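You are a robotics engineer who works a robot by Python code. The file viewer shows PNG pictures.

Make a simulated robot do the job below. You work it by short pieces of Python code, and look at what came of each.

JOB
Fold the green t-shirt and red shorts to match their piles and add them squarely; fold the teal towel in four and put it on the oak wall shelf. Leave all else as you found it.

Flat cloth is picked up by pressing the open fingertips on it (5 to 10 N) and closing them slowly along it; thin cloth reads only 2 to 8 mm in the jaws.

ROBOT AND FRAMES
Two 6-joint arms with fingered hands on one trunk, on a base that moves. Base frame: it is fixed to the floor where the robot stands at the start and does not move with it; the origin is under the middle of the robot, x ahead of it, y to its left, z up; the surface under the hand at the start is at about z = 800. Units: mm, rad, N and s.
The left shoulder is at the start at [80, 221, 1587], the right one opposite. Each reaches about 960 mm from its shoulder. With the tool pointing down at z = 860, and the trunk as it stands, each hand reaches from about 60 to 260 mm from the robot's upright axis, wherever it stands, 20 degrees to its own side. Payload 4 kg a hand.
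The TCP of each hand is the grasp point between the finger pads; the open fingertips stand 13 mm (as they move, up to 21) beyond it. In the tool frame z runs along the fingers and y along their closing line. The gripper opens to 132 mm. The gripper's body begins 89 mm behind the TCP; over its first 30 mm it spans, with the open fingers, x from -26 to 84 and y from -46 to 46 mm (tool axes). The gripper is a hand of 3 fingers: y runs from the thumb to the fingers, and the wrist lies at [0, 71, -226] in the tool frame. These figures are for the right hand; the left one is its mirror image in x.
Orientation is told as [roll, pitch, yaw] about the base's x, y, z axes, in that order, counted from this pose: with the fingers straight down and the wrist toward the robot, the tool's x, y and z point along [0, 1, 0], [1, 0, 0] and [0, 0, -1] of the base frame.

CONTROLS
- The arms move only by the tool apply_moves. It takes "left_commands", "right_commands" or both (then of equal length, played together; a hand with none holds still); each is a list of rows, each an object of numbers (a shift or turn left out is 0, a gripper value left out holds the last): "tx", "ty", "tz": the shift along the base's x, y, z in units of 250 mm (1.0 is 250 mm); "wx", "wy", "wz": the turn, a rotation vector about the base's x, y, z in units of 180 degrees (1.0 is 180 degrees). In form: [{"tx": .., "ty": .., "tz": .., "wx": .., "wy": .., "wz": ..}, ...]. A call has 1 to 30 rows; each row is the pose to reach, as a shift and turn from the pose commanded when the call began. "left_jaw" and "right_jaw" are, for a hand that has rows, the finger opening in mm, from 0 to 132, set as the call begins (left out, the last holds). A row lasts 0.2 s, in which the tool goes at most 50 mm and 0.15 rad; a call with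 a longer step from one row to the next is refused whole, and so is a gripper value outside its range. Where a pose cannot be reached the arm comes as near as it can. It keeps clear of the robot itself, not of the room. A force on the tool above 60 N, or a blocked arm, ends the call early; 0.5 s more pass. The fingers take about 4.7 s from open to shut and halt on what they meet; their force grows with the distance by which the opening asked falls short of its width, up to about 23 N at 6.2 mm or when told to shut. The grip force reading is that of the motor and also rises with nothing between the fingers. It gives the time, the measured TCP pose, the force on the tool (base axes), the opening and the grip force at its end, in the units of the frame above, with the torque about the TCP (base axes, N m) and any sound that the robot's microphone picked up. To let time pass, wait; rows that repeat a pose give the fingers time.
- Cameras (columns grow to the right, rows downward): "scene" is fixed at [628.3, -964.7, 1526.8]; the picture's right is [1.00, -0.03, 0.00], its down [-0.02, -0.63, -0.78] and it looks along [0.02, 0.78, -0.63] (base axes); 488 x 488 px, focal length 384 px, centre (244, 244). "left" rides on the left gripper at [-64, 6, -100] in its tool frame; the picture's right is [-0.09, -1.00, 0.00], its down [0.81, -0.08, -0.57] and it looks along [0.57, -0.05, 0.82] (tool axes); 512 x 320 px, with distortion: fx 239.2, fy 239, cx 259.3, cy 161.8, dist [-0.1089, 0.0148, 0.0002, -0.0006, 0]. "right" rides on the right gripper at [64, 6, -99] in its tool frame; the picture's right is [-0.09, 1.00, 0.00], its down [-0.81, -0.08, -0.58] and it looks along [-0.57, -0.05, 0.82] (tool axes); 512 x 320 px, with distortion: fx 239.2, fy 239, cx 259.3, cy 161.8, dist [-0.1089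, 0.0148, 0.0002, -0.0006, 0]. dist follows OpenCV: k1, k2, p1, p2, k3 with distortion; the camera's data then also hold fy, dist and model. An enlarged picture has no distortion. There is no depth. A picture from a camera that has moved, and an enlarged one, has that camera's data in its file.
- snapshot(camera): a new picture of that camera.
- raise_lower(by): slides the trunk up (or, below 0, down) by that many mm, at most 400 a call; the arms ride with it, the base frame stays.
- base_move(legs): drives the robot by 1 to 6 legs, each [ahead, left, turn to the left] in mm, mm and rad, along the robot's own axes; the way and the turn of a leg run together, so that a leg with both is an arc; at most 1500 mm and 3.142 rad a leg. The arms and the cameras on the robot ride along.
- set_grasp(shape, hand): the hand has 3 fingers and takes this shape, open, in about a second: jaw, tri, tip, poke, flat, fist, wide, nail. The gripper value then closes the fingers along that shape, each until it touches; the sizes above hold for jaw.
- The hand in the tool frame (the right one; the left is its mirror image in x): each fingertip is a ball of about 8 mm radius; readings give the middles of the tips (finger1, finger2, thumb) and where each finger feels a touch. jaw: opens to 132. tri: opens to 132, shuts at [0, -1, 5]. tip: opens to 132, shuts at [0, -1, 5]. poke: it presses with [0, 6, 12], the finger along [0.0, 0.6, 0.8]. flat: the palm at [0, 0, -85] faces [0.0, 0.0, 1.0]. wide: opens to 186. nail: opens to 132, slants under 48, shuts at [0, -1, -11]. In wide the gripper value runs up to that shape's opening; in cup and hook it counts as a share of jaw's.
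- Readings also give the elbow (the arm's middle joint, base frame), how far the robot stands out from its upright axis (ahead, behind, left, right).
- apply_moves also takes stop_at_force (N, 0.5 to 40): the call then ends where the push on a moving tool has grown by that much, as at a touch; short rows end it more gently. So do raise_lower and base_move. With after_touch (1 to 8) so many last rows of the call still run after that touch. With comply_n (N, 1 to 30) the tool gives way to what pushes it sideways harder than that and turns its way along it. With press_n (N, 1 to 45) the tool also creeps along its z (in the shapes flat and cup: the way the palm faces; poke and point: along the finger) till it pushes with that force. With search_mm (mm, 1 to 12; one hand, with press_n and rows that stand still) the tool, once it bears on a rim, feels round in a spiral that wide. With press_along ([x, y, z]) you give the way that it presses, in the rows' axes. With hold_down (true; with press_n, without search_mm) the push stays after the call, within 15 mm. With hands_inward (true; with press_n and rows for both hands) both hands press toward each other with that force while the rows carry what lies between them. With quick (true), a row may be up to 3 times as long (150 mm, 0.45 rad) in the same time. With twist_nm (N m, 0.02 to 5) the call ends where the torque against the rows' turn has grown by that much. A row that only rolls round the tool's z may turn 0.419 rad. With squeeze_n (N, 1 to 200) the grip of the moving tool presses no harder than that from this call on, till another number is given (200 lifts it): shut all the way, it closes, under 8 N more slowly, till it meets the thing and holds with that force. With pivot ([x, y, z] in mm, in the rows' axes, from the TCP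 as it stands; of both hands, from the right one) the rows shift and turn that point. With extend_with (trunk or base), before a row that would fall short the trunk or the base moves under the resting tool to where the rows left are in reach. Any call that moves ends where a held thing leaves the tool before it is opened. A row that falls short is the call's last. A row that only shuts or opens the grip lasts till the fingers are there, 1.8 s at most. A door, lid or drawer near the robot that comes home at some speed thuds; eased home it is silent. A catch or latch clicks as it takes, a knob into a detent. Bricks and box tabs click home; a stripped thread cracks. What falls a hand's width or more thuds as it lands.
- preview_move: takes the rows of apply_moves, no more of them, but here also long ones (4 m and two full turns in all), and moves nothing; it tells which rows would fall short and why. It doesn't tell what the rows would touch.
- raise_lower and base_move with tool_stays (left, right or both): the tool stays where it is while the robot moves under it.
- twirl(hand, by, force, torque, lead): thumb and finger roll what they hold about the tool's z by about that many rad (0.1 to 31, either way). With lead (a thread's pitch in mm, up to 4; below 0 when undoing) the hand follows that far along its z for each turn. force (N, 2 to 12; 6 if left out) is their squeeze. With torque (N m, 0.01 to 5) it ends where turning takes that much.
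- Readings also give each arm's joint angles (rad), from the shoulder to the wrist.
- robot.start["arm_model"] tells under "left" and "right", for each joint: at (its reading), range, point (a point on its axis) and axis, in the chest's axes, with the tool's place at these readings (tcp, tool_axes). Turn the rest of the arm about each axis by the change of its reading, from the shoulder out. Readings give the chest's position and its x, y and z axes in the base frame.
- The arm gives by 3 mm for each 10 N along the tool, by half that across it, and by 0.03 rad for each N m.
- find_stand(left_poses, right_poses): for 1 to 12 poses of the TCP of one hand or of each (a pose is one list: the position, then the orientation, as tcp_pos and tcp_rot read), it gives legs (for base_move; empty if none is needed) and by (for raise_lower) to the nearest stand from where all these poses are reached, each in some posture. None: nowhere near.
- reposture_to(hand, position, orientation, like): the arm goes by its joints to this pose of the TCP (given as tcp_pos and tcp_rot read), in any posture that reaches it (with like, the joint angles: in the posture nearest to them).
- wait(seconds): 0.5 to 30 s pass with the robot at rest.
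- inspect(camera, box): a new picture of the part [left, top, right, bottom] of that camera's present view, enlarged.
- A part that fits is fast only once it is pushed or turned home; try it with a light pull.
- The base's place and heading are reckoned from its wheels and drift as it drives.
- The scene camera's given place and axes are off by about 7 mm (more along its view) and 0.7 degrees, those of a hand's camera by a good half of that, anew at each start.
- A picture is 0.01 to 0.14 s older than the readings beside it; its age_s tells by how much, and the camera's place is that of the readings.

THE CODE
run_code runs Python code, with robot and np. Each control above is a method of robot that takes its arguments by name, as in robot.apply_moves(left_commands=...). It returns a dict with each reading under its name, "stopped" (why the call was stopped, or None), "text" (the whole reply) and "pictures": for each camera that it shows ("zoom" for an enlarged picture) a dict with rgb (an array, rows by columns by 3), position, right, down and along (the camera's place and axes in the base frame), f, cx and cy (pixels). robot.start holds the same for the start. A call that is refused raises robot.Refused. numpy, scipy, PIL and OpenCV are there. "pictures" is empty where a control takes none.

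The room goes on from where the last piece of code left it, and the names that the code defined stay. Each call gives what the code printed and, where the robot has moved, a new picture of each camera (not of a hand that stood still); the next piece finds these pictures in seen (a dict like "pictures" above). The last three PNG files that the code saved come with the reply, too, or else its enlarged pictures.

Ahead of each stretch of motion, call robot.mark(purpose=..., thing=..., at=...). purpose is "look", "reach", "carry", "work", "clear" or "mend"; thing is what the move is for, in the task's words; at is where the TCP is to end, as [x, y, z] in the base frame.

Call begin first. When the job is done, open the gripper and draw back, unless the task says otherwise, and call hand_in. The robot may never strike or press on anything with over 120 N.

Request:
begin()

```text
The code runs in /workdir/runs/start0.
t: 0.0
left_tcp_pos: [408.1, -81.1, 942.6]
left_tcp_rot: [0.002, 0.0, 0.0]
left_wrist_force: [0.0, 0.0, 0.0]
left_torque: [0.0, 0.0, 0.0]
left_finger_gap: 132.0
left_gripper_force: 0.0
left_shape: jaw
left_fingertips: [[-12.0, 73.8, 4.8], [12.0, 73.5, 5.6], [0.1, -74.5, 4.0]]
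left_joint angles: [-0.649, 0.344, 0.0, 1.112, 0.442, -2.004, 0.723]
left_elbow: [209.0, 123.0, 1247.0]
right_tcp_pos: [416.8, -506.8, 939.0]
right_tcp_rot: [0.002, 0.002, 0.002]
right_wrist_force: [0.0, 0.0, 0.0]
right_torque: [0.0, 0.0, 0.0]
right_finger_gap: 132.0
right_gripper_force: 0.1
right_shape: jaw
right_fingertips: [[12.5, 74.1, 5.0], [-13.2, 73.9, 5.2], [0.3, -74.4, 4.0]]
right_joint angles: [0.613, 0.339, 0.0, 1.11, -0.421, -2.012, -0.684]
right_elbow: [211.0, -313.0, 1246.0]
trunk travel left (down, up): [-839.0, 1.0]
robot x, y, heading: [-3.1, -0.5, -0.0]
stands out: [560.0, 290.0, 320.0, 560.0]
chest position: [3.6, -2.3, 1586.8]
chest axes: [[1.0, 0.0, -0.0023], [0.0, 1.0, 0.0015], [0.0023, -0.0015, 1.0]]
at 0 s; pictures: scene, right, left
```

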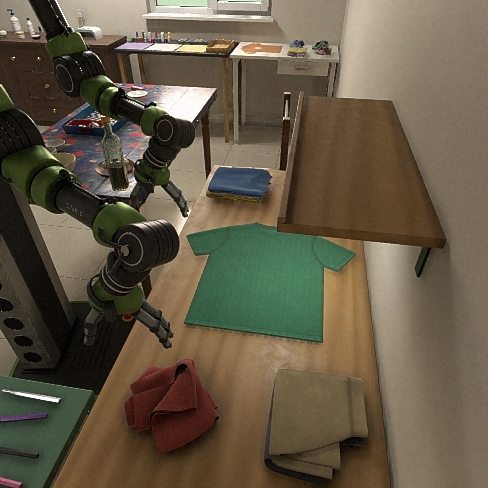

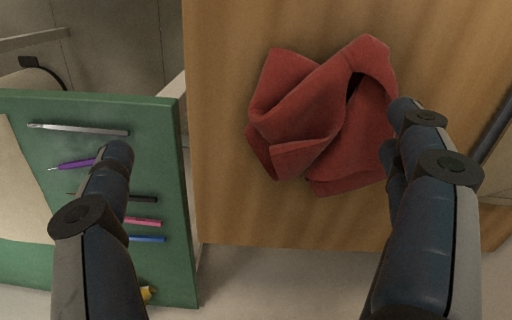

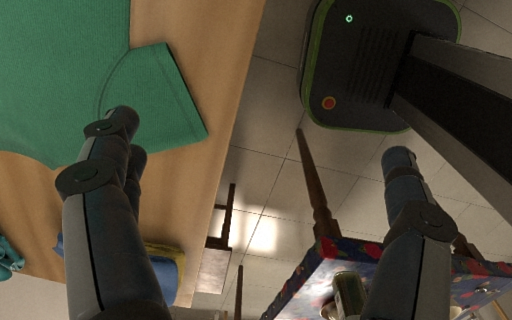

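```python
from PIL import Image
import json
print(robot.start.keys())
for k,v in robot.start['pictures'].items():
    print(k,{a:b for a,b in v.items() if a!='rgb'})
print(robot.start['arm_model'])
def sv(p,name): Image.fromarray(np.asarray(p['rgb']).astype(np.uint8)).save(name)
r=robot.inspect(camera='scene',box=[170,140,370,360]); sv(r['pictures']['zoom'],'a.png')
print({a:b for a,b in r['pictures']['zoom'].items() if a!='rgb'}, r['pictures']['zoom']['rgb'].shape)
r=robot.inspect(camera='scene',box=[250,350,388,488]); sv(r['pictures']['zoom'],'b.png')
r=robot.inspect(camera='scene',box=[105,345,235,475]); sv(r['pictures']['zoom'],'c.png')
```

```text
dict_keys(['stopped', 'text', 't', 'left_tcp_pos', 'left_tcp_rot', 'left_wrist_force', 'left_torque', 'left_finger_gap', 'left_gripper_force', 'left_shape', 'left_fingertips', 'left_joint angles', 'left_elbow', 'right_tcp_pos', 'right_tcp_rot', 'right_wrist_force', 'right_torque', 'right_finger_gap', 'right_gripper_force', 'right_shape', 'right_fingertips', 'right_joint angles', 'right_elbow', 'trunk travel left (down, up)', 'robot x, y, heading', 'stands out', 'chest position', 'chest axes', 'pictures', 'arm_model'])
scene {'position': array([ 628.3, -964.7, 1526.8]), 'right': array([ 0.9996, -0.0276,  0.    ]), 'down': array([-0.0174, -0.6296, -0.7767]), 'along': array([ 0.0214,  0.7764, -0.6299]), 'f': 383.7, 'cx': 244.0, 'cy': 244.0, 'age_s': 0.045}
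right {'position': array([ 423.1, -442.6, 1038. ]), 'right': array([ 0.9958, -0.0916, -0.0022]), 'down': array([-0.0739, -0.8158,  0.5736]), 'along': array([-0.0543, -0.5711, -0.8191]), 'f': 239.2, 'cx': 259.3, 'cy': 161.8, 'fy': 239.0, 'dist': array([-0.1089,  0.0148,  0.0002, -0.0006,  0.    ]), 'model': 'radial', 'age_s': 0.027}
left {'position': array([ 414.5, -145.6, 1042.4]), 'right': array([-9.957e-01, -9.310e-02,  9.000e-04]), 'down': array([-0.0755,  0.8134,  0.5768]), 'along': array([-0.0544,  0.5742, -0.8169]), 'f': 239.2, 'cx': 259.3, 'cy': 161.8, 'fy': 239.0, 'dist': array([-0.1089,  0.0148,  0.0002, -0.0006,  0.    ]), 'model': 'radial', 'age_s': 0.035}
{'left': {'at': [-0.64874, 0.34296, 0.0, 1.11265, 0.44122, -2.00329, 0.72239], 'range': [[-1.8675, 1.8675], [-1.15192, 2.16421], [0.0, 0.0], [0.03491, 2.56563], [-2.86234, 2.86234], [-2.00713, 2.00713], [-3.00197, 3.00197]], 'point': [[76.1, 223.3, 103.6], [76.4, 223.1, 0.0], [106.8, 200.1, -105.9], [206.1, 124.9, -340.0], [289.4, 61.7, -390.0], [473.5, -77.9, -416.1], [428.8, -78.0, -469.9]], 'axis': [[-0.0023, 0.0015, 1.0], [-0.6042, -0.7968, -0.0002], [0.0, 0.0, 0.0], [-0.6042, -0.7968, -0.0002], [-0.7918, 0.6004, 0.1123], [-0.5082, -0.7496, 0.4241], [0.6394, 0.0015, 0.7688]], 'slides': [False, False, False, False, False, False, False], 'tcp': [403.8, -78.3, -642.0], 'tool_axes': [[-0.0002, 1.0, -0.0018], [1.0, 0.0002, 0.0044], [0.0044, -0.0018, -1.0]]}, 'right': {'at': [0.61226, 0.33807, 0.0, 1.1109, -0.42097, -2.01289, -0.68399], 'range': [[-1.8675, 1.8675], [-1.15192, 2.16421], [0.0, 0.0], [0.03491, 2.56563], [-2.86234, 2.86234], [-2.00713, 2.00713], [-3.00197, 3.00197]], 'point': [[76.1, -218.4, 104.2], [76.4, -218.5, 0.6], [107.1, -240.1, -105.4], [208.2, -311.1, -340.1], [293.4, -370.9, -390.8], [482.4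, -503.6, -418.5], [437.6, -503.7, -472.3]], 'axis': [[0.0023, -0.0015, -1.0], [-0.5747, -0.8184, -0.0001], [0.0, 0.0, 0.0], [-0.5747, -0.8184, -0.0001], [0.8126, -0.5706, -0.1189], [-0.4848, -0.7749, 0.4057], [-0.6401, -0.0018, -0.7683]], 'slides': [False, False, False, False, False, False, False], 'tcp': [412.5, -504.0, -644.3], 'tool_axes': [[-0.0009, 1.0, -0.0015], [1.0, 0.0009, 0.0034], [0.0034, -0.0015, -1.0]]}}
{'position': array([ 628.3, -964.7, 1526.8]), 'right': array([ 0.9996, -0.0276,  0.    ]), 'down': array([-0.0174, -0.6296, -0.7767]), 'along': array([ 0.0214,  0.7764, -0.6299]), 'f': 851.1, 'cx': 186.3, 'cy': 230.7, 'age_s': 0.045} (488, 488, 3)
at 0 s; pictures: a.png, b.png, c.png
```

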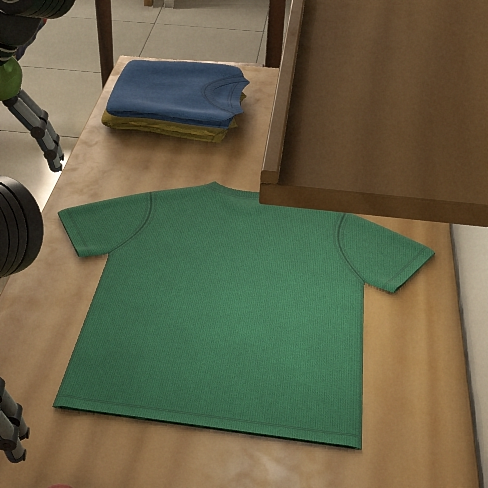

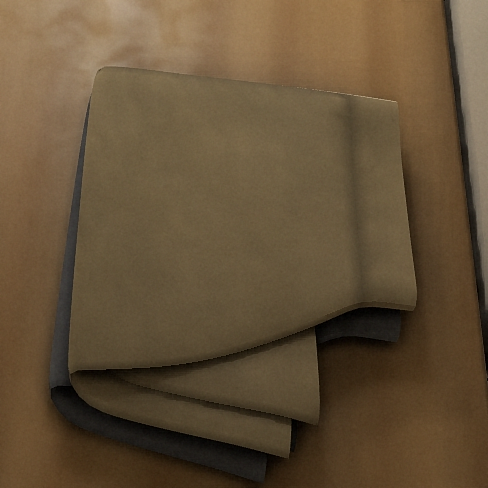

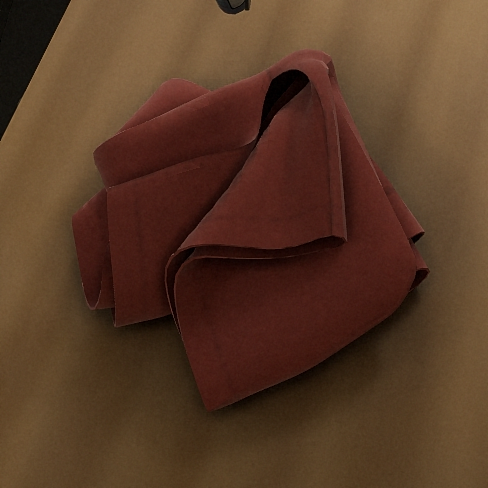

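```python
r=robot.inspect(camera='scene',box=[198,150,282,220]); sv(r['pictures']['zoom'],'a.png')
r=robot.inspect(camera='left',box=[0,180,220,320]); sv(r['pictures']['zoom'],'b.png')
r=robot.inspect(camera='right',box=[230,15,420,210]); sv(r['pictures']['zoom'],'c.png')
```

```text
at 0 s; pictures: a.png, b.png, c.png
```

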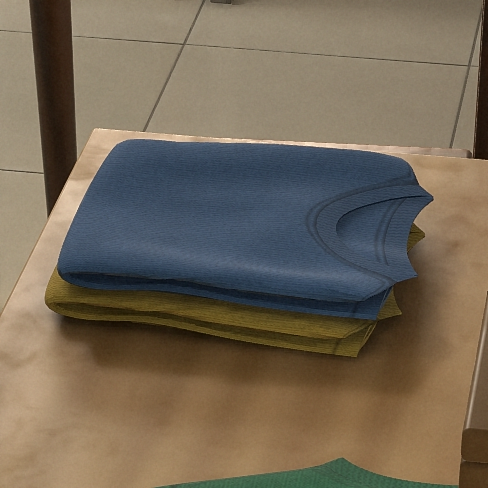

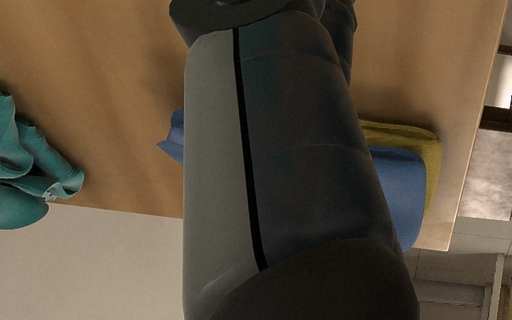

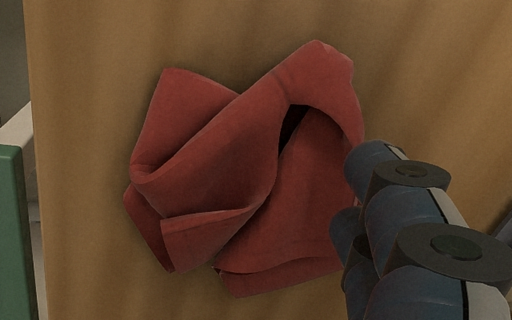

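```python
import cv2
def ray(p,u,v):
    if p.get('dist') is not None and np.any(p['dist']):
        K=np.array([[p['f'],0,p['cx']],[0,p.get('fy',p['f']),p['cy']],[0,0,1.]])
        x,y=cv2.undistortPointsIter(np.array([[[u,v]]],float),K,np.array(p['dist']),None,None,(3,50,1e-8))[0,0]
    else:
        x=(u-p['cx'])/p['f']; y=(v-p['cy'])/p['f']
    d=np.array(p['along'])+x*np.array(p['right'])+y*np.array(p['down'])
    return np.array(p['position'],float),d/np.linalg.norm(d)
def bp(p,u,v,z=800):
    o,d=ray(p,u,v); return o+d*(z-o[2])/d[2]
def proj(p,P):
    P=np.asarray(P,float)-p['position']
    z=P@p['along']; x=P@p['right']/z; y=P@p['down']/z
    if p.get('dist') is not None and np.any(p['dist']):
        k1,k2,p1,p2,k3=p['dist']; r2=x*x+y*y
        s=1+k1*r2+k2*r2*r2
        x,y=x*s+2*p1*x*y+p2*(r2+2*x*x), y*s+p1*(r2+2*y*y)+2*p2*x*y
    u=p['f']*x+p['cx']; v=p.get('fy',p['f'])*y+p['cy']
    u=np.where(z>0,u,-1e4)
    return np.stack([u,v],-1)
def tri(obs):
    A=np.zeros((3,3));b=np.zeros(3);rs=[]
    for p,u,v in obs:
        o,d=ray(p,u,v);M=np.eye(3)-np.outer(d,d);A+=M;b+=M@o;rs.append((o,M))
    X=np.linalg.solve(A,b)
    return X.round(1),[round(float(np.linalg.norm(M@(X-o))),1) for o,M in rs]
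def ortho(p,x0,x1,y0,y1,z=800,s=1.0,grid=50,name=None,gain=1.0):
    # picture right = +x, up = +y
    xs=np.arange(x0,x1,1/s); ys=np.arange(y1,y0,-1/s)
    X,Y=np.meshgrid(xs,ys); uv=proj(p,np.stack([X,Y,np.full_like(X,z)],-1)).astype(np.float32)
    im=cv2.remap(np.ascontiguousarray(p['rgb']).astype(np.uint8),uv[...,0]-0.5*0,uv[...,1]-0.5*0,cv2.INTER_CUBIC)
    im=np.clip(im.astype(float)*gain,0,255).astype(np.uint8)
    if grid:
        ov=im.copy()
        for gx in np.arange(np.ceil(x0/grid)*grid,x1,grid):
            c=int((gx-x0)*s); cv2.line(ov,(c,0),(c,im.shape[0]),(255,255,255),1)
        for gy in np.arange(np.ceil(y0/grid)*grid,y1,grid):
            c=int((y1-gy)*s); cv2.line(ov,(0,c),(im.shape[1],c),(255,255,255),1)
        im=cv2.addWeighted(im,0.78,ov,0.22,0)
        for gx in np.arange(np.ceil(x0/grid)*grid,x1,grid):
            c=int((gx-x0)*s); cv2.putText(im,str(int(gx)),(c-12,11),cv2.FONT_HERSHEY_SIMPLEX,0.36,(255,255,0),1)
        for gy in np.arange(np.ceil(y0/grid)*grid,y1,grid):
            c=int((y1-gy)*s); cv2.putText(im,str(int(gy)),(0,c+4),cv2.FONT_HERSHEY_SIMPLEX,0.36,(255,255,0),1)
    if name: Image.fromarray(im).save(name)
    return im
S0=robot.start['pictures']['scene'];L0=robot.start['pictures']['left'];R0=robot.start['pictures']['right']
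ortho(S0,200,1100,-800,750,s=0.7,grid=100,name='a.png')
ortho(L0,200,1100,-300,750,s=0.8,grid=100,name='b.png')
ortho(R0,100,900,-900,-400,s=1,grid=100,name='c.png')
```

```text
at 0 s; pictures: a.png, b.png, c.png
```

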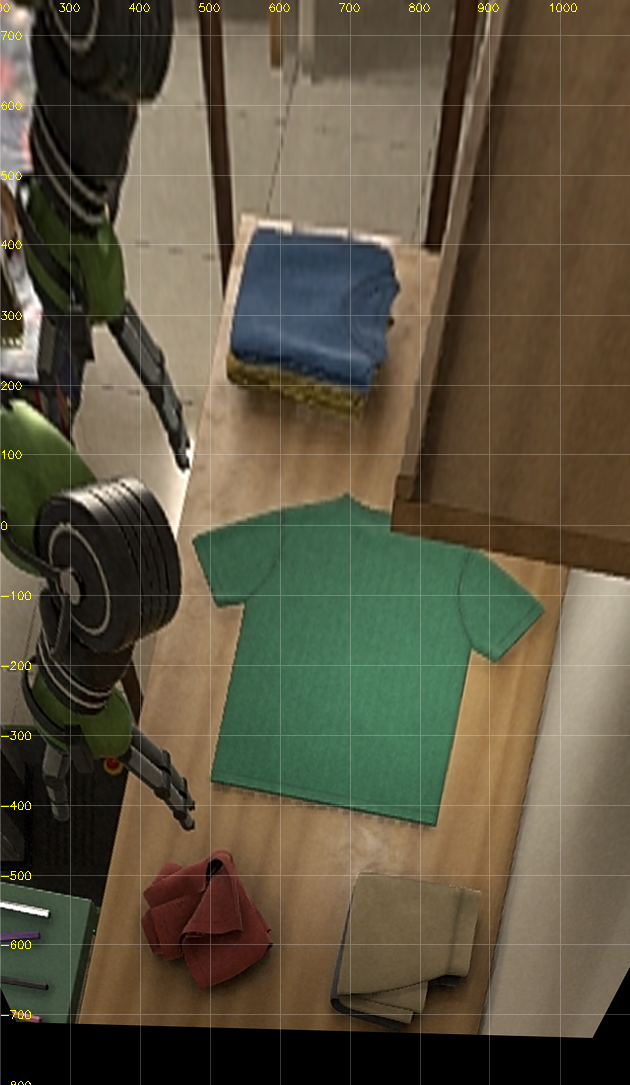

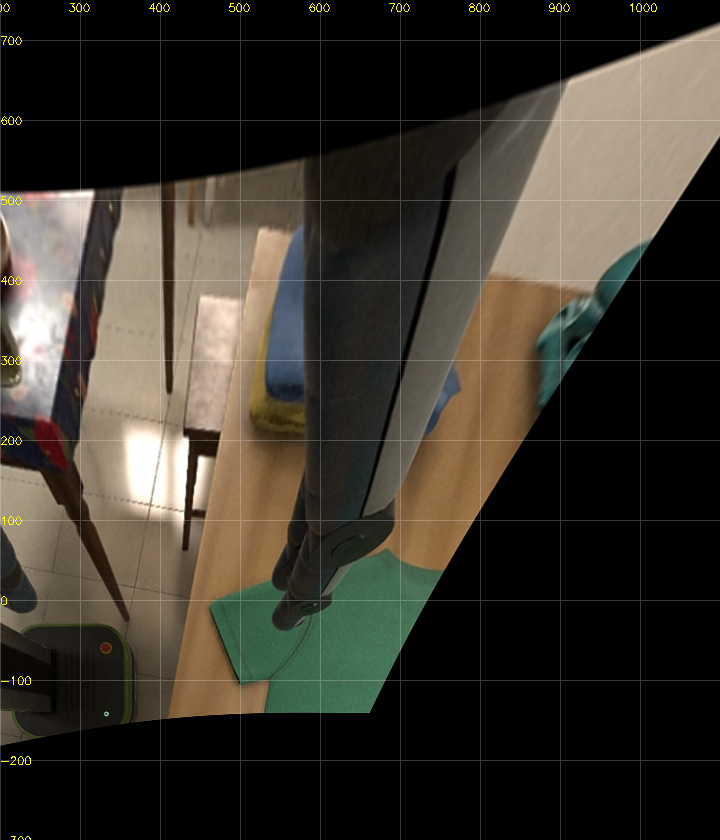

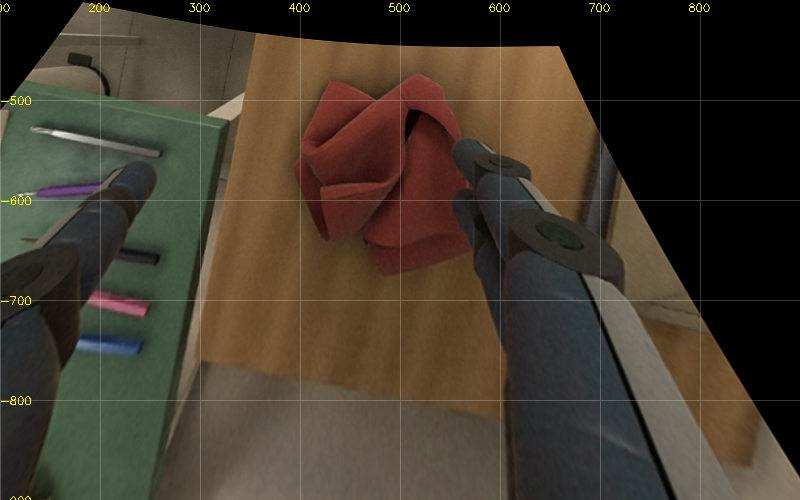

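```python
Z={}
def zoom(cam,box,name=None,key=None):
    r=robot.inspect(camera=cam,box=box); p=r['pictures']['zoom']
    if name: sv(p,name)
    if key: Z[key]=p
    return p
zoom('scene',[262,80,462,290],'a.png','shelf')
zoom('left',[0,0,280,175],'b.png','Lsh')
zoom('scene',[0,0,244,244],'c.png','room')
```

```text
at 0 s; pictures: a.png, b.png, c.png
```

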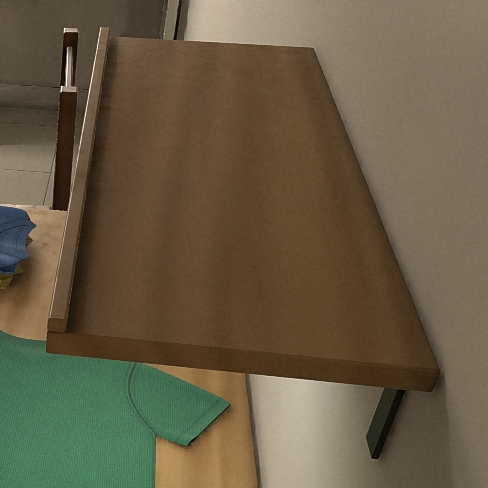

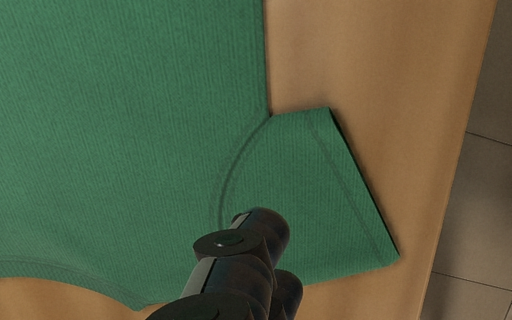

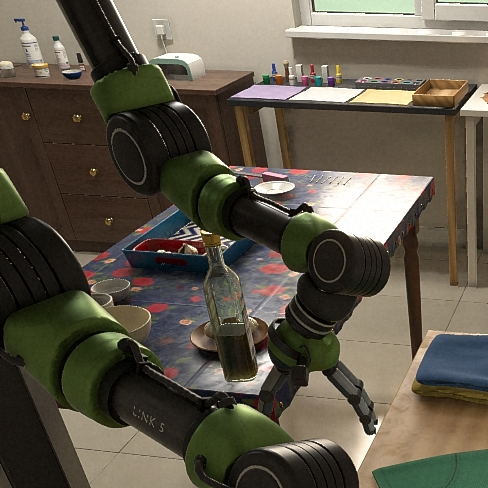

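```python
Zs=zoom('scene',[170,140,370,360],None,'shirt')
print('sleeve top',tri([(Zs,58,212),(Z['Lsh'],399,257)]))
print('sleeve low',tri([(Zs,78,256),(Z['Lsh'],329,107)]))
print('armpit',tri([(Zs,108,253),(Z['Lsh'],270,115)]))
print('neck',tri([(Zs,215,182),(Z['Lsh'],136,310)]))
print('tablecorner',tri([(Zs,121,56),(L0,191,307)]))
for n,(u,v) in dict(hemL=(53,406),hemR=(361,449),apL=(108,253),apR=(364,285),slLlo=(78,256),slLhi=(58,212),slRlo=(392,293),slRhi=(435,253),neckL=(215,182),shL=(152,192),shR=(346,213)).items():
    print(n,bp(Zs,u,v,803).round(0))
a=bp(S0,214,165);b=bp(S0,54,487);c=bp(S0,389,487);d=bp(S0,361,250)
print(a,b,c,d,np.degrees(np.arctan2((a-b)[0],(a-b)[1])),np.degrees(np.arctan2((d-c)[0],(d-c)[1])))
sh=Z['shelf']
for z in [1100,1150,1200,1250,1280,1300]:
    print(z,[bp(sh,u,v,z).round(0)[:2] for u,v in [(47,333),(438,369),(313,48),(100,37)]])
# fingertips in scene
def tipsW(rd,h):
    from scipy.spatial.transform import Rotation as Ro
    R=Ro.from_euler('xyz',rd[h+'_tcp_rot']).as_matrix()@np.array([[0,1,0],[1,0,0],[0,0,-1.]]).T
    return np.array(rd[h+'_tcp_pos'])+np.array(rd[h+'_fingertips'])@R.T
for h in ['left','right']: print(tipsW(robot.start,h),proj(S0,tipsW(robot.start,h)))
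```

```text
sleeve top (array([468. ,  10.4, 772.7]), [2.4, 2.4])
sleeve low (array([ 506.1, -102.2,  785.5]), [1.9, 1.9])
armpit (array([545.8, -93.4, 782.3]), [1.6, 1.6])
neck (array([701.3,  78.4, 778.8]), [3.8, 3.8])
tablecorner (array([538.7, 535.1, 760.2]), [10.5, 10.5])
hemL [ 501. -368.  803.]
hemR [ 822. -433.  803.]
apL [ 549. -116.  803.]
apR [ 872. -187.  803.]
slLlo [ 510. -121.  803.]
slLhi [476. -26. 803.]
slRlo [ 904. -202.  803.]
slRhi [ 977. -128.  803.]
neckL [698.  39. 803.]
shL [606.  17. 803.]
shR [875. -40. 803.]
[546.07264083 439.74797944 800.        ] [ 314.33093618 -711.15561765  800.        ] [ 879.76595705 -726.76786912  800.        ] [ 997.25696901 -106.48140684  800.        ] 11.384635059243646 10.725564540042518
1100 [array([ 707., -378.]), array([1005., -434.]), array([1147.,  293.]), array([853., 348.])]
1150 [array([ 698., -447.]), array([ 961., -496.]), array([1086.,  146.]), array([827., 194.])]
1200 [array([ 689., -516.]), array([ 917., -558.]), array([1025.,   -2.]), array([801.,  40.])]
1250 [array([ 680., -584.]), array([ 873., -620.]), array([ 965., -149.]), array([ 774., -113.])]
1280 [array([ 674., -626.]), array([ 846., -658.]), array([ 928., -238.]), array([ 758., -206.])]
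1300 [array([ 670., -653.]), array([ 828., -683.]), array([ 904., -296.]), array([ 748., -267.])]
[[481.9        -93.09037601 937.77600962]
 [481.6        -69.08882401 937.02401118]
 [333.6        -80.99200021 938.600208  ]] [[181.41051615 211.41077338]
 [182.18736604 206.7576383 ]
 [127.4729035  209.51376982]]
[[ 490.86473371 -494.14187032  933.87682003]
 [ 490.71563078 -519.84176853  933.62582097]
 [ 342.39168284 -506.64081682  935.1494159 ]] [[165.59606601 330.89450178]
 [163.72854469 342.07293207]
 [ 85.44262725 337.56918952]]
at 0 s; pictures: 011_zoom.png
```

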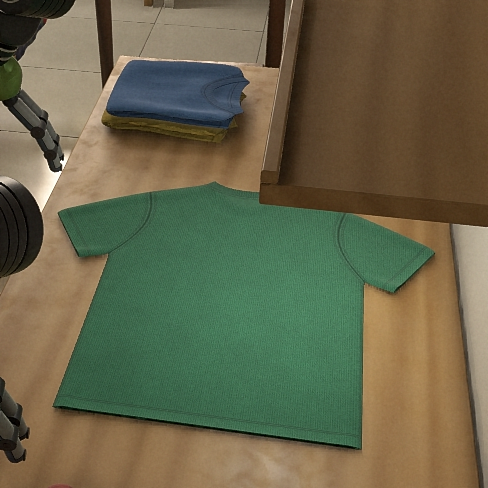

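```python
def mark_pts(p,P,name,r=8):
    im=np.ascontiguousarray(p['rgb']).astype(np.uint8).copy()
    for X in np.atleast_2d(P):
        u,v=proj(p,X); rr=p['f']*r/((X-p['position'])@p['along'])
        cv2.circle(im,(int(round(u*16)),int(round(v*16))),int(rr*16),(255,255,0),1,cv2.LINE_AA,4)
    Image.fromarray(im).save(name)
p=zoom('scene',[115,160,200,245],None,'tl'); mark_pts(p,tipsW(robot.start,'left'),'a.png');print(proj(p,tipsW(robot.start,'left')),p['f'],p['cx'],p['cy'])
p=zoom('scene',[75,275,180,380],None,'tr'); mark_pts(p,tipsW(robot.start,'right'),'b.png');print(proj(p,tipsW(robot.start,'right')),p['f'],p['cx'],p['cy'])
im=[]
for h,P in [('left',L0),('right',R0)]:
    mark_pts(P,tipsW(robot.start,h),'c.png'); im.append(np.array(Image.open('c.png')))
Image.fromarray(np.vstack(im)).resize((1024,1280),Image.BICUBIC).save('c.png')
```

```text
[[381.29362501 295.21558647]
 [385.75327384 268.50341381]
 [ 71.65489845 284.32549072]] 2202.7 740.6 482.3
[[421.02706517 259.73183626]
 [412.34798253 311.68225819]
 [ 48.52351555 290.7516517 ]] 1783.2 785.4 -144.1
at 0 s; pictures: a.png, b.png, c.png
```

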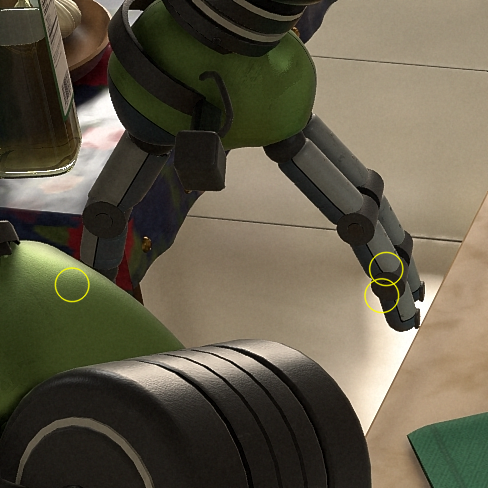

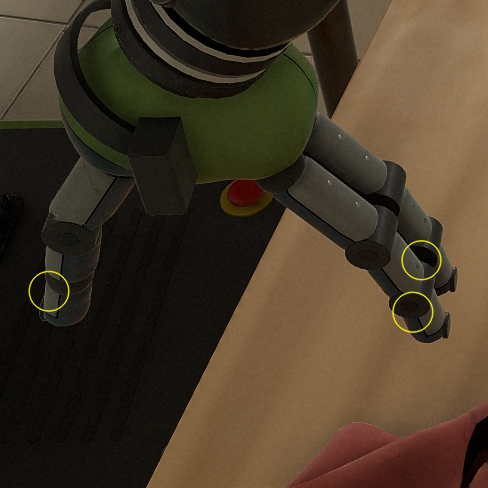

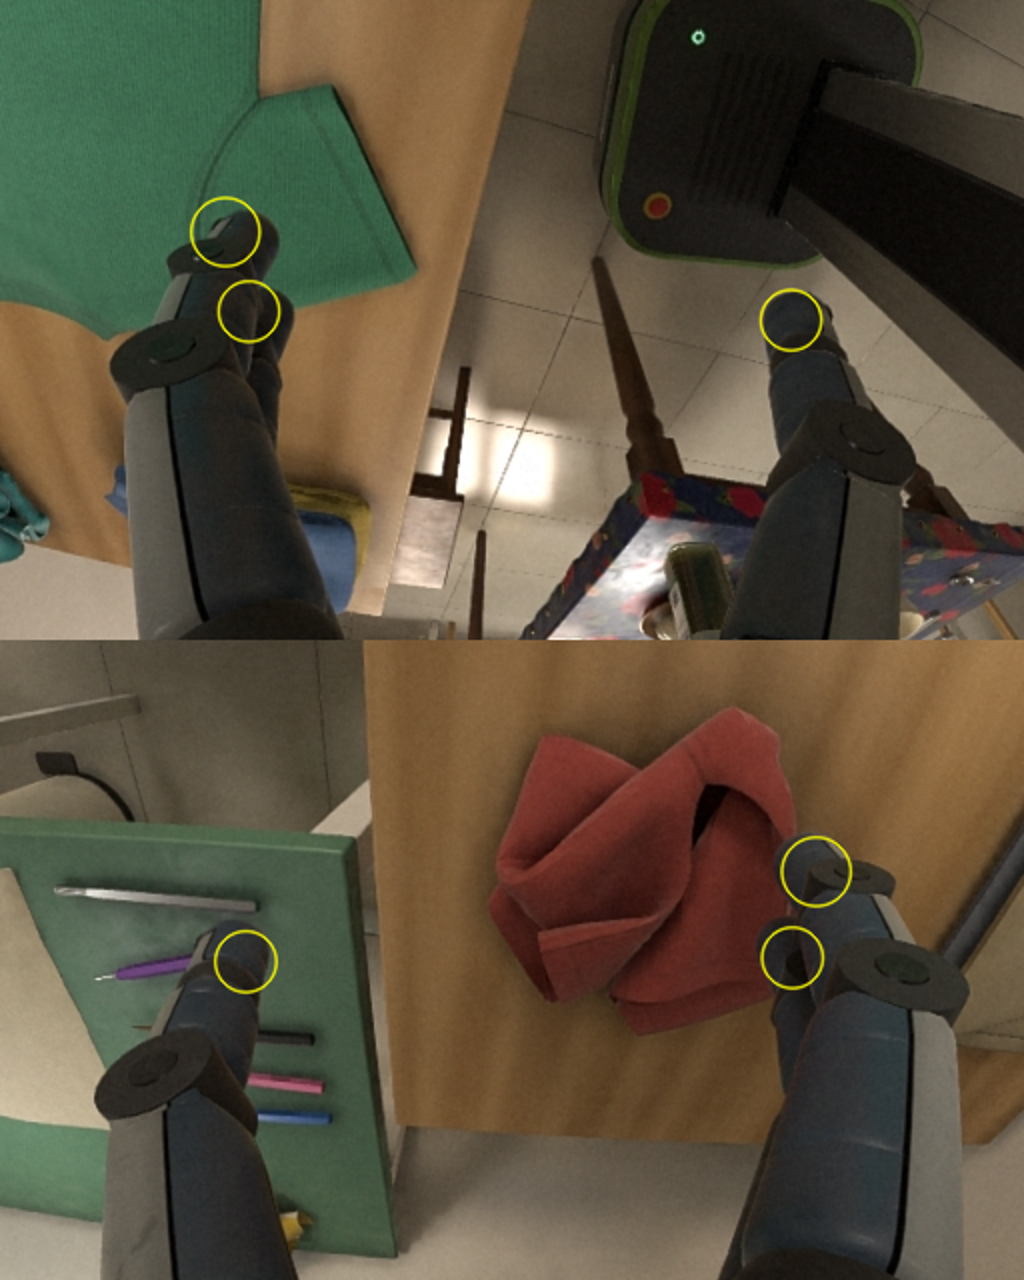

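```python
from scipy.spatial.transform import Rotation as Ro
from scipy.optimize import least_squares
CAL={'scene':np.zeros(6),'left':np.zeros(6),'right':np.zeros(6)}
def cal(p,cam,c=None):
    c=CAL[cam] if c is None else c
    A=np.array([p['right'],p['down'],p['along']],float).T
    U,_,V=np.linalg.svd(A);A=U@V
    B=A@Ro.from_rotvec(c[3:]).as_matrix()
    q=dict(p);q['position']=np.array(p['position'])+A@c[:3];q['right'],q['down'],q['along']=B.T
    return q
TL=tipsW(robot.start,'left');TR=tipsW(robot.start,'right')
KN=[('scene',Z['tl'],TL[0],(402,314),3),('scene',Z['tl'],TL[1],(407,288),4),
    ('scene',Z['tr'],TR[0],(437,277),3),('scene',Z['tr'],TR[1],(428,326),3),('scene',Z['tr'],TR[2],(64,308),3),
    ('left',L0,TL[0],(121.5,121.5),1.5),('left',L0,TL[1],(132,160),2),('left',L0,TL[2],(399,161.5),1.5),
    ('right',R0,TR[0],(405,116.5),1.5),('right',R0,TR[1],(394,155),2),('right',R0,TR[2],(121.5,156.5),1.5)]
# shared points: (height above the table or None, observations)
SH=[(3,[('scene',Zs,(58,212),1.5),('left',Z['Lsh'],(399,257),1.5)]),
    (3,[('scene',Zs,(78,256),1.5),('left',Z['Lsh'],(329,107),1.5)]),
    (3,[('scene',Zs,(108,253),1.5),('left',Z['Lsh'],(270,115),1.5)]),
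    (3,[('scene',Zs,(215,182),1.5),('left',Z['Lsh'],(136,310),1.5)]),
    (0,[('scene',Zs,(121,56),1.5),('left',L0,(191,307),1.5)])]
def bundle(ztp=(800,8),verbose=True):
    cams=['scene','left','right']
    X0=[tri([(p,*uv) for c,p,uv,s in o])[0] for h,o in SH]
    x0=np.r_[np.zeros(18),ztp[0],np.ravel(X0)]
    def f(x):
        C={c:x[6*i:6*i+6] for i,c in enumerate(cams)};r=[]
        for c in cams:
            k=1 if c=='scene' else 0.55
            r+=list(C[c][:3]/(np.array([5,5,9])*k))+list(C[c][3:]/(0.009*k))
        r.append((x[18]-ztp[0])/ztp[1])
        for c,p,X,uv,s in KN: r+=list((proj(cal(p,c,C[c]),X)-uv)/s)
        for i,(h,o) in enumerate(SH):
            X=x[19+3*i:22+3*i]
            if h is not None: r.append((X[2]-x[18]-h)/1.0)
            for c,p,uv,s in o: r+=list((proj(cal(p,c,C[c]),X)-uv)/s)
        return np.array(r)
    s=least_squares(f,x0,x_scale='jac')
    for i,c in enumerate(cams): CAL[c]=s.x[6*i:6*i+6]
    if verbose:
        for c in cams: print(c,CAL[c][:3].round(1),np.degrees(CAL[c][3:]).round(2))
        print('zt',s.x[18],'cost',s.cost,'maxres',np.abs(s.fun).max()); print(s.x[19:].reshape(-1,3).round(1))
    return s.x[18]
ZT=bundle()
S=cal(S0,'scene')
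a=bp(S,214,165,ZT);b=bp(S,54,487,ZT);c=bp(S,389,487,ZT);d=bp(S,361,250,ZT)
print(a,b,c,d,np.degrees(np.arctan2((a-b)[0],(a-b)[1])),np.degrees(np.arctan2((d-c)[0],(d-c)[1])))
```

```text
scene [-1.1 -1.6  1.5] [ 0.41 -0.47 -0.12]
left [-2.7 -2.  -2.4] [-0.09 -0.29  0.28]
right [ 0.7  0.9 -1. ] [-0.05  0.06 -0.23]
zt 799.9240759784896 cost 8.29661238020367 maxres 1.5038051683290234
[[ 464.3  -10.6  803. ]
 [ 501.5 -108.9  803.4]
 [ 538.1 -101.4  802.9]
 [ 686.    59.3  802.6]
 [ 531.6  465.9  799.8]]
[530.49836782 467.87834033 799.92407598] [ 307.52182475 -705.02058604  799.92407598] [ 874.9697567  -717.02207038  799.92407598] [990.00117425 -89.76711297 799.92407598] 10.763895654546086 10.39192216306494
at 0 s; pictures: none, as the robot has not moved
```

```python
TH=np.radians(-10.6); RT=Ro.from_rotvec([0,0,TH]).as_matrix()   # columns: a (to wall), b (left), z
def W(p): return np.asarray(p,float)@RT.T
def T(p): return np.asarray(p,float)@RT
def tcam(p,cam):
    q=cal(p,cam)
    for k in ['position','right','down','along']: q[k]=T(q[k])
    return q
St=tcam(S0,'scene');Lt=tcam(L0,'left');Rt=tcam(R0,'right')
Zt=tcam(Zs,'scene')
for n,(u,v) in dict(hemL=(53,406),hemR=(361,449),apL=(108,253),apR=(364,285),slLlo=(78,256),slLhi=(58,212),slRlo=(392,293),slRhi=(435,253),neckL=(215,182),shL=(152,192),shR=(346,213)).items():
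    print(n,bp(Zt,u,v,803).round(0))
sh=tcam(Z['shelf'],'scene')
for z in [1100,1150,1200,1250]:
    print(z,[bp(sh,u,v,z).round(0)[:2] for u,v in [(47,333),(438,369),(313,48),(100,37)]])
ortho(St,300,1100,-750,650,s=0.8,grid=50,name='a.png')
pp=tcam(zoom('scene',[198,150,282,220],None,'pile'),'scene')
ortho(pp,400,750,240,600,z=835,s=2,grid=50,name='b.png',gain=1.3)
pq=tcam(zoom('scene',[250,350,388,488],None,'spile'),'scene')
ortho(pq,720,1020,-620,-300,z=825,s=2,grid=50,name='c.png',gain=1.3)
# furniture
print('floral table corner',tri([(St,*(129,199)),(Lt,322,238)]))
print('leg foot',bp(Lt,299,129,0),'base',[bp(Lt,u,v,200).round(0) for u,v in [(300,80),(330,127),(400,132),(310,20)]])
print('green table',[bp(Rt,176,100,z).round(0) for z in (700,750,800)],[bp(St,95,393,z).round(0) for z in (700,750,800)],tri([(St,95,392),(Rt,176,100)]))
print('chair',[bp(Lt,u,v,0).round(0) for u,v in [(233,184),(241,265)]])
```

```text
hemL [ 550. -261.  803.]
hemR [ 879. -264.  803.]
apL [548.  -0. 803.]
apR [881. -10. 803.]
slLlo [510. -13. 803.]
slLhi [458.  75. 803.]
slRlo [916. -19. 803.]
slRhi [973.  69. 803.]
neckL [665. 182. 803.]
shL [579. 143. 803.]
shR [856. 137. 803.]
1100 [array([ 757., -231.]), array([1062., -231.]), array([1065.,  530.]), array([761., 533.])]
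1150 [array([ 761., -301.]), array([1030., -301.]), array([1033.,  371.]), array([764., 373.])]
1200 [array([ 765., -372.]), array([ 999., -371.]), array([1001.,  212.]), array([768., 213.])]
1250 [array([ 770., -442.]), array([ 967., -441.]), array([970.,  52.]), array([772.,  54.])]
floral table corner (array([261.6, 169.5, 848.5]), [21.3, 21.3])
leg foot [105.49934199 401.10479439   0.        ] base [array([234., 127., 200.]), array([ 53., 268., 200.]), array([-241.,  205.,  200.]), array([271., -63., 200.])]
green table [array([ 385., -494.,  700.]), array([ 402., -474.,  750.]), array([ 418., -454.,  800.])] [array([ 370., -414.,  700.]), array([ 395., -439.,  750.]), array([ 421., -464.,  800.])] (array([ 415.4, -457.5,  791.2]), [0.0, 0.0])
chair [array([343., 834.,   0.]), array([ 110., 1650.,    0.])]
at 0 s; pictures: a.png, b.png, c.png
```

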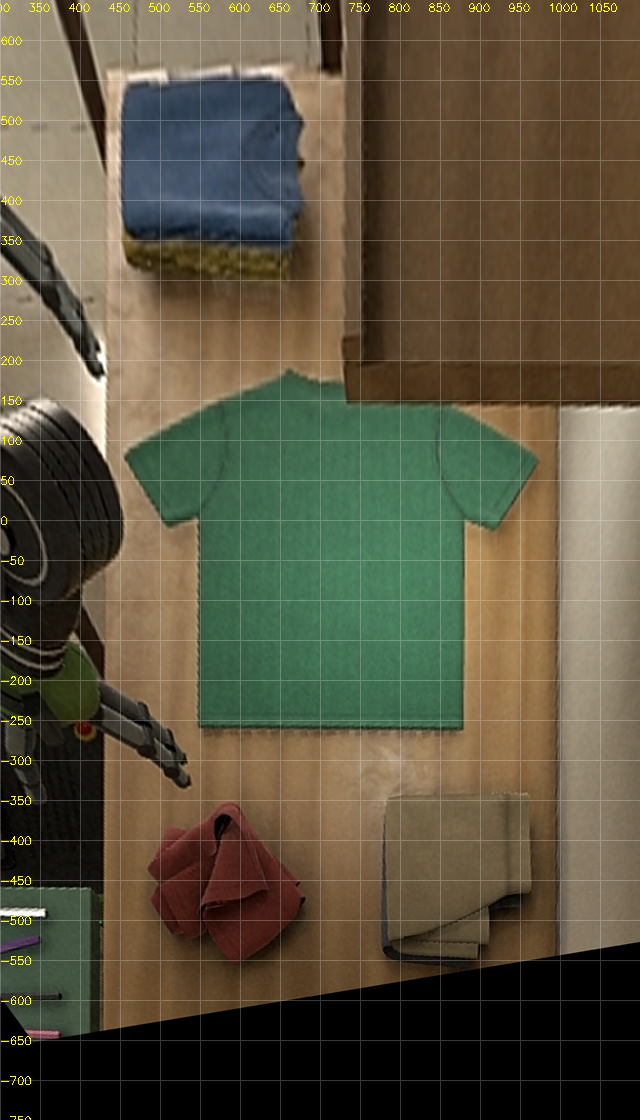

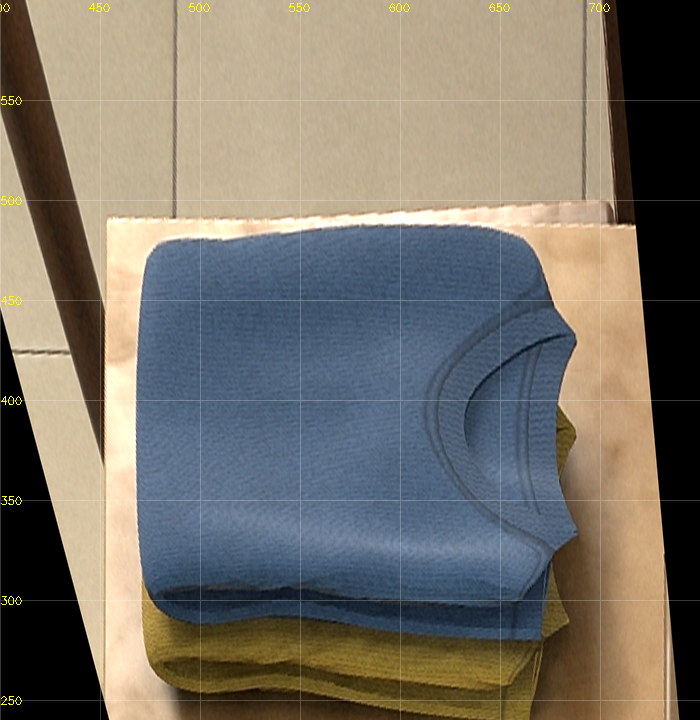

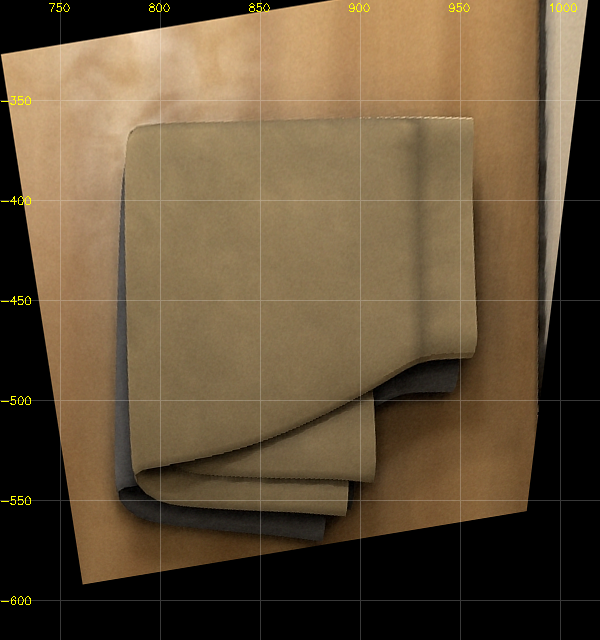

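```python
def bright(p,name,g=1.8,up=2):
    im=np.clip((np.asarray(p['rgb'])/255.)**0.8*255*g,0,255).astype(np.uint8)
    Image.fromarray(im).resize((im.shape[1]*up,im.shape[0]*up),Image.BICUBIC).save(name)
bright(zoom('scene',[258,408,348,488]),'a.png',1.5)
bright(zoom('scene',[300,400,381,481]),'b.png',1.5)
bright(zoom('right',[440,70,512,230]),'c.png',1.5)
```

```text
at 0 s; pictures: a.png, b.png, c.png
```

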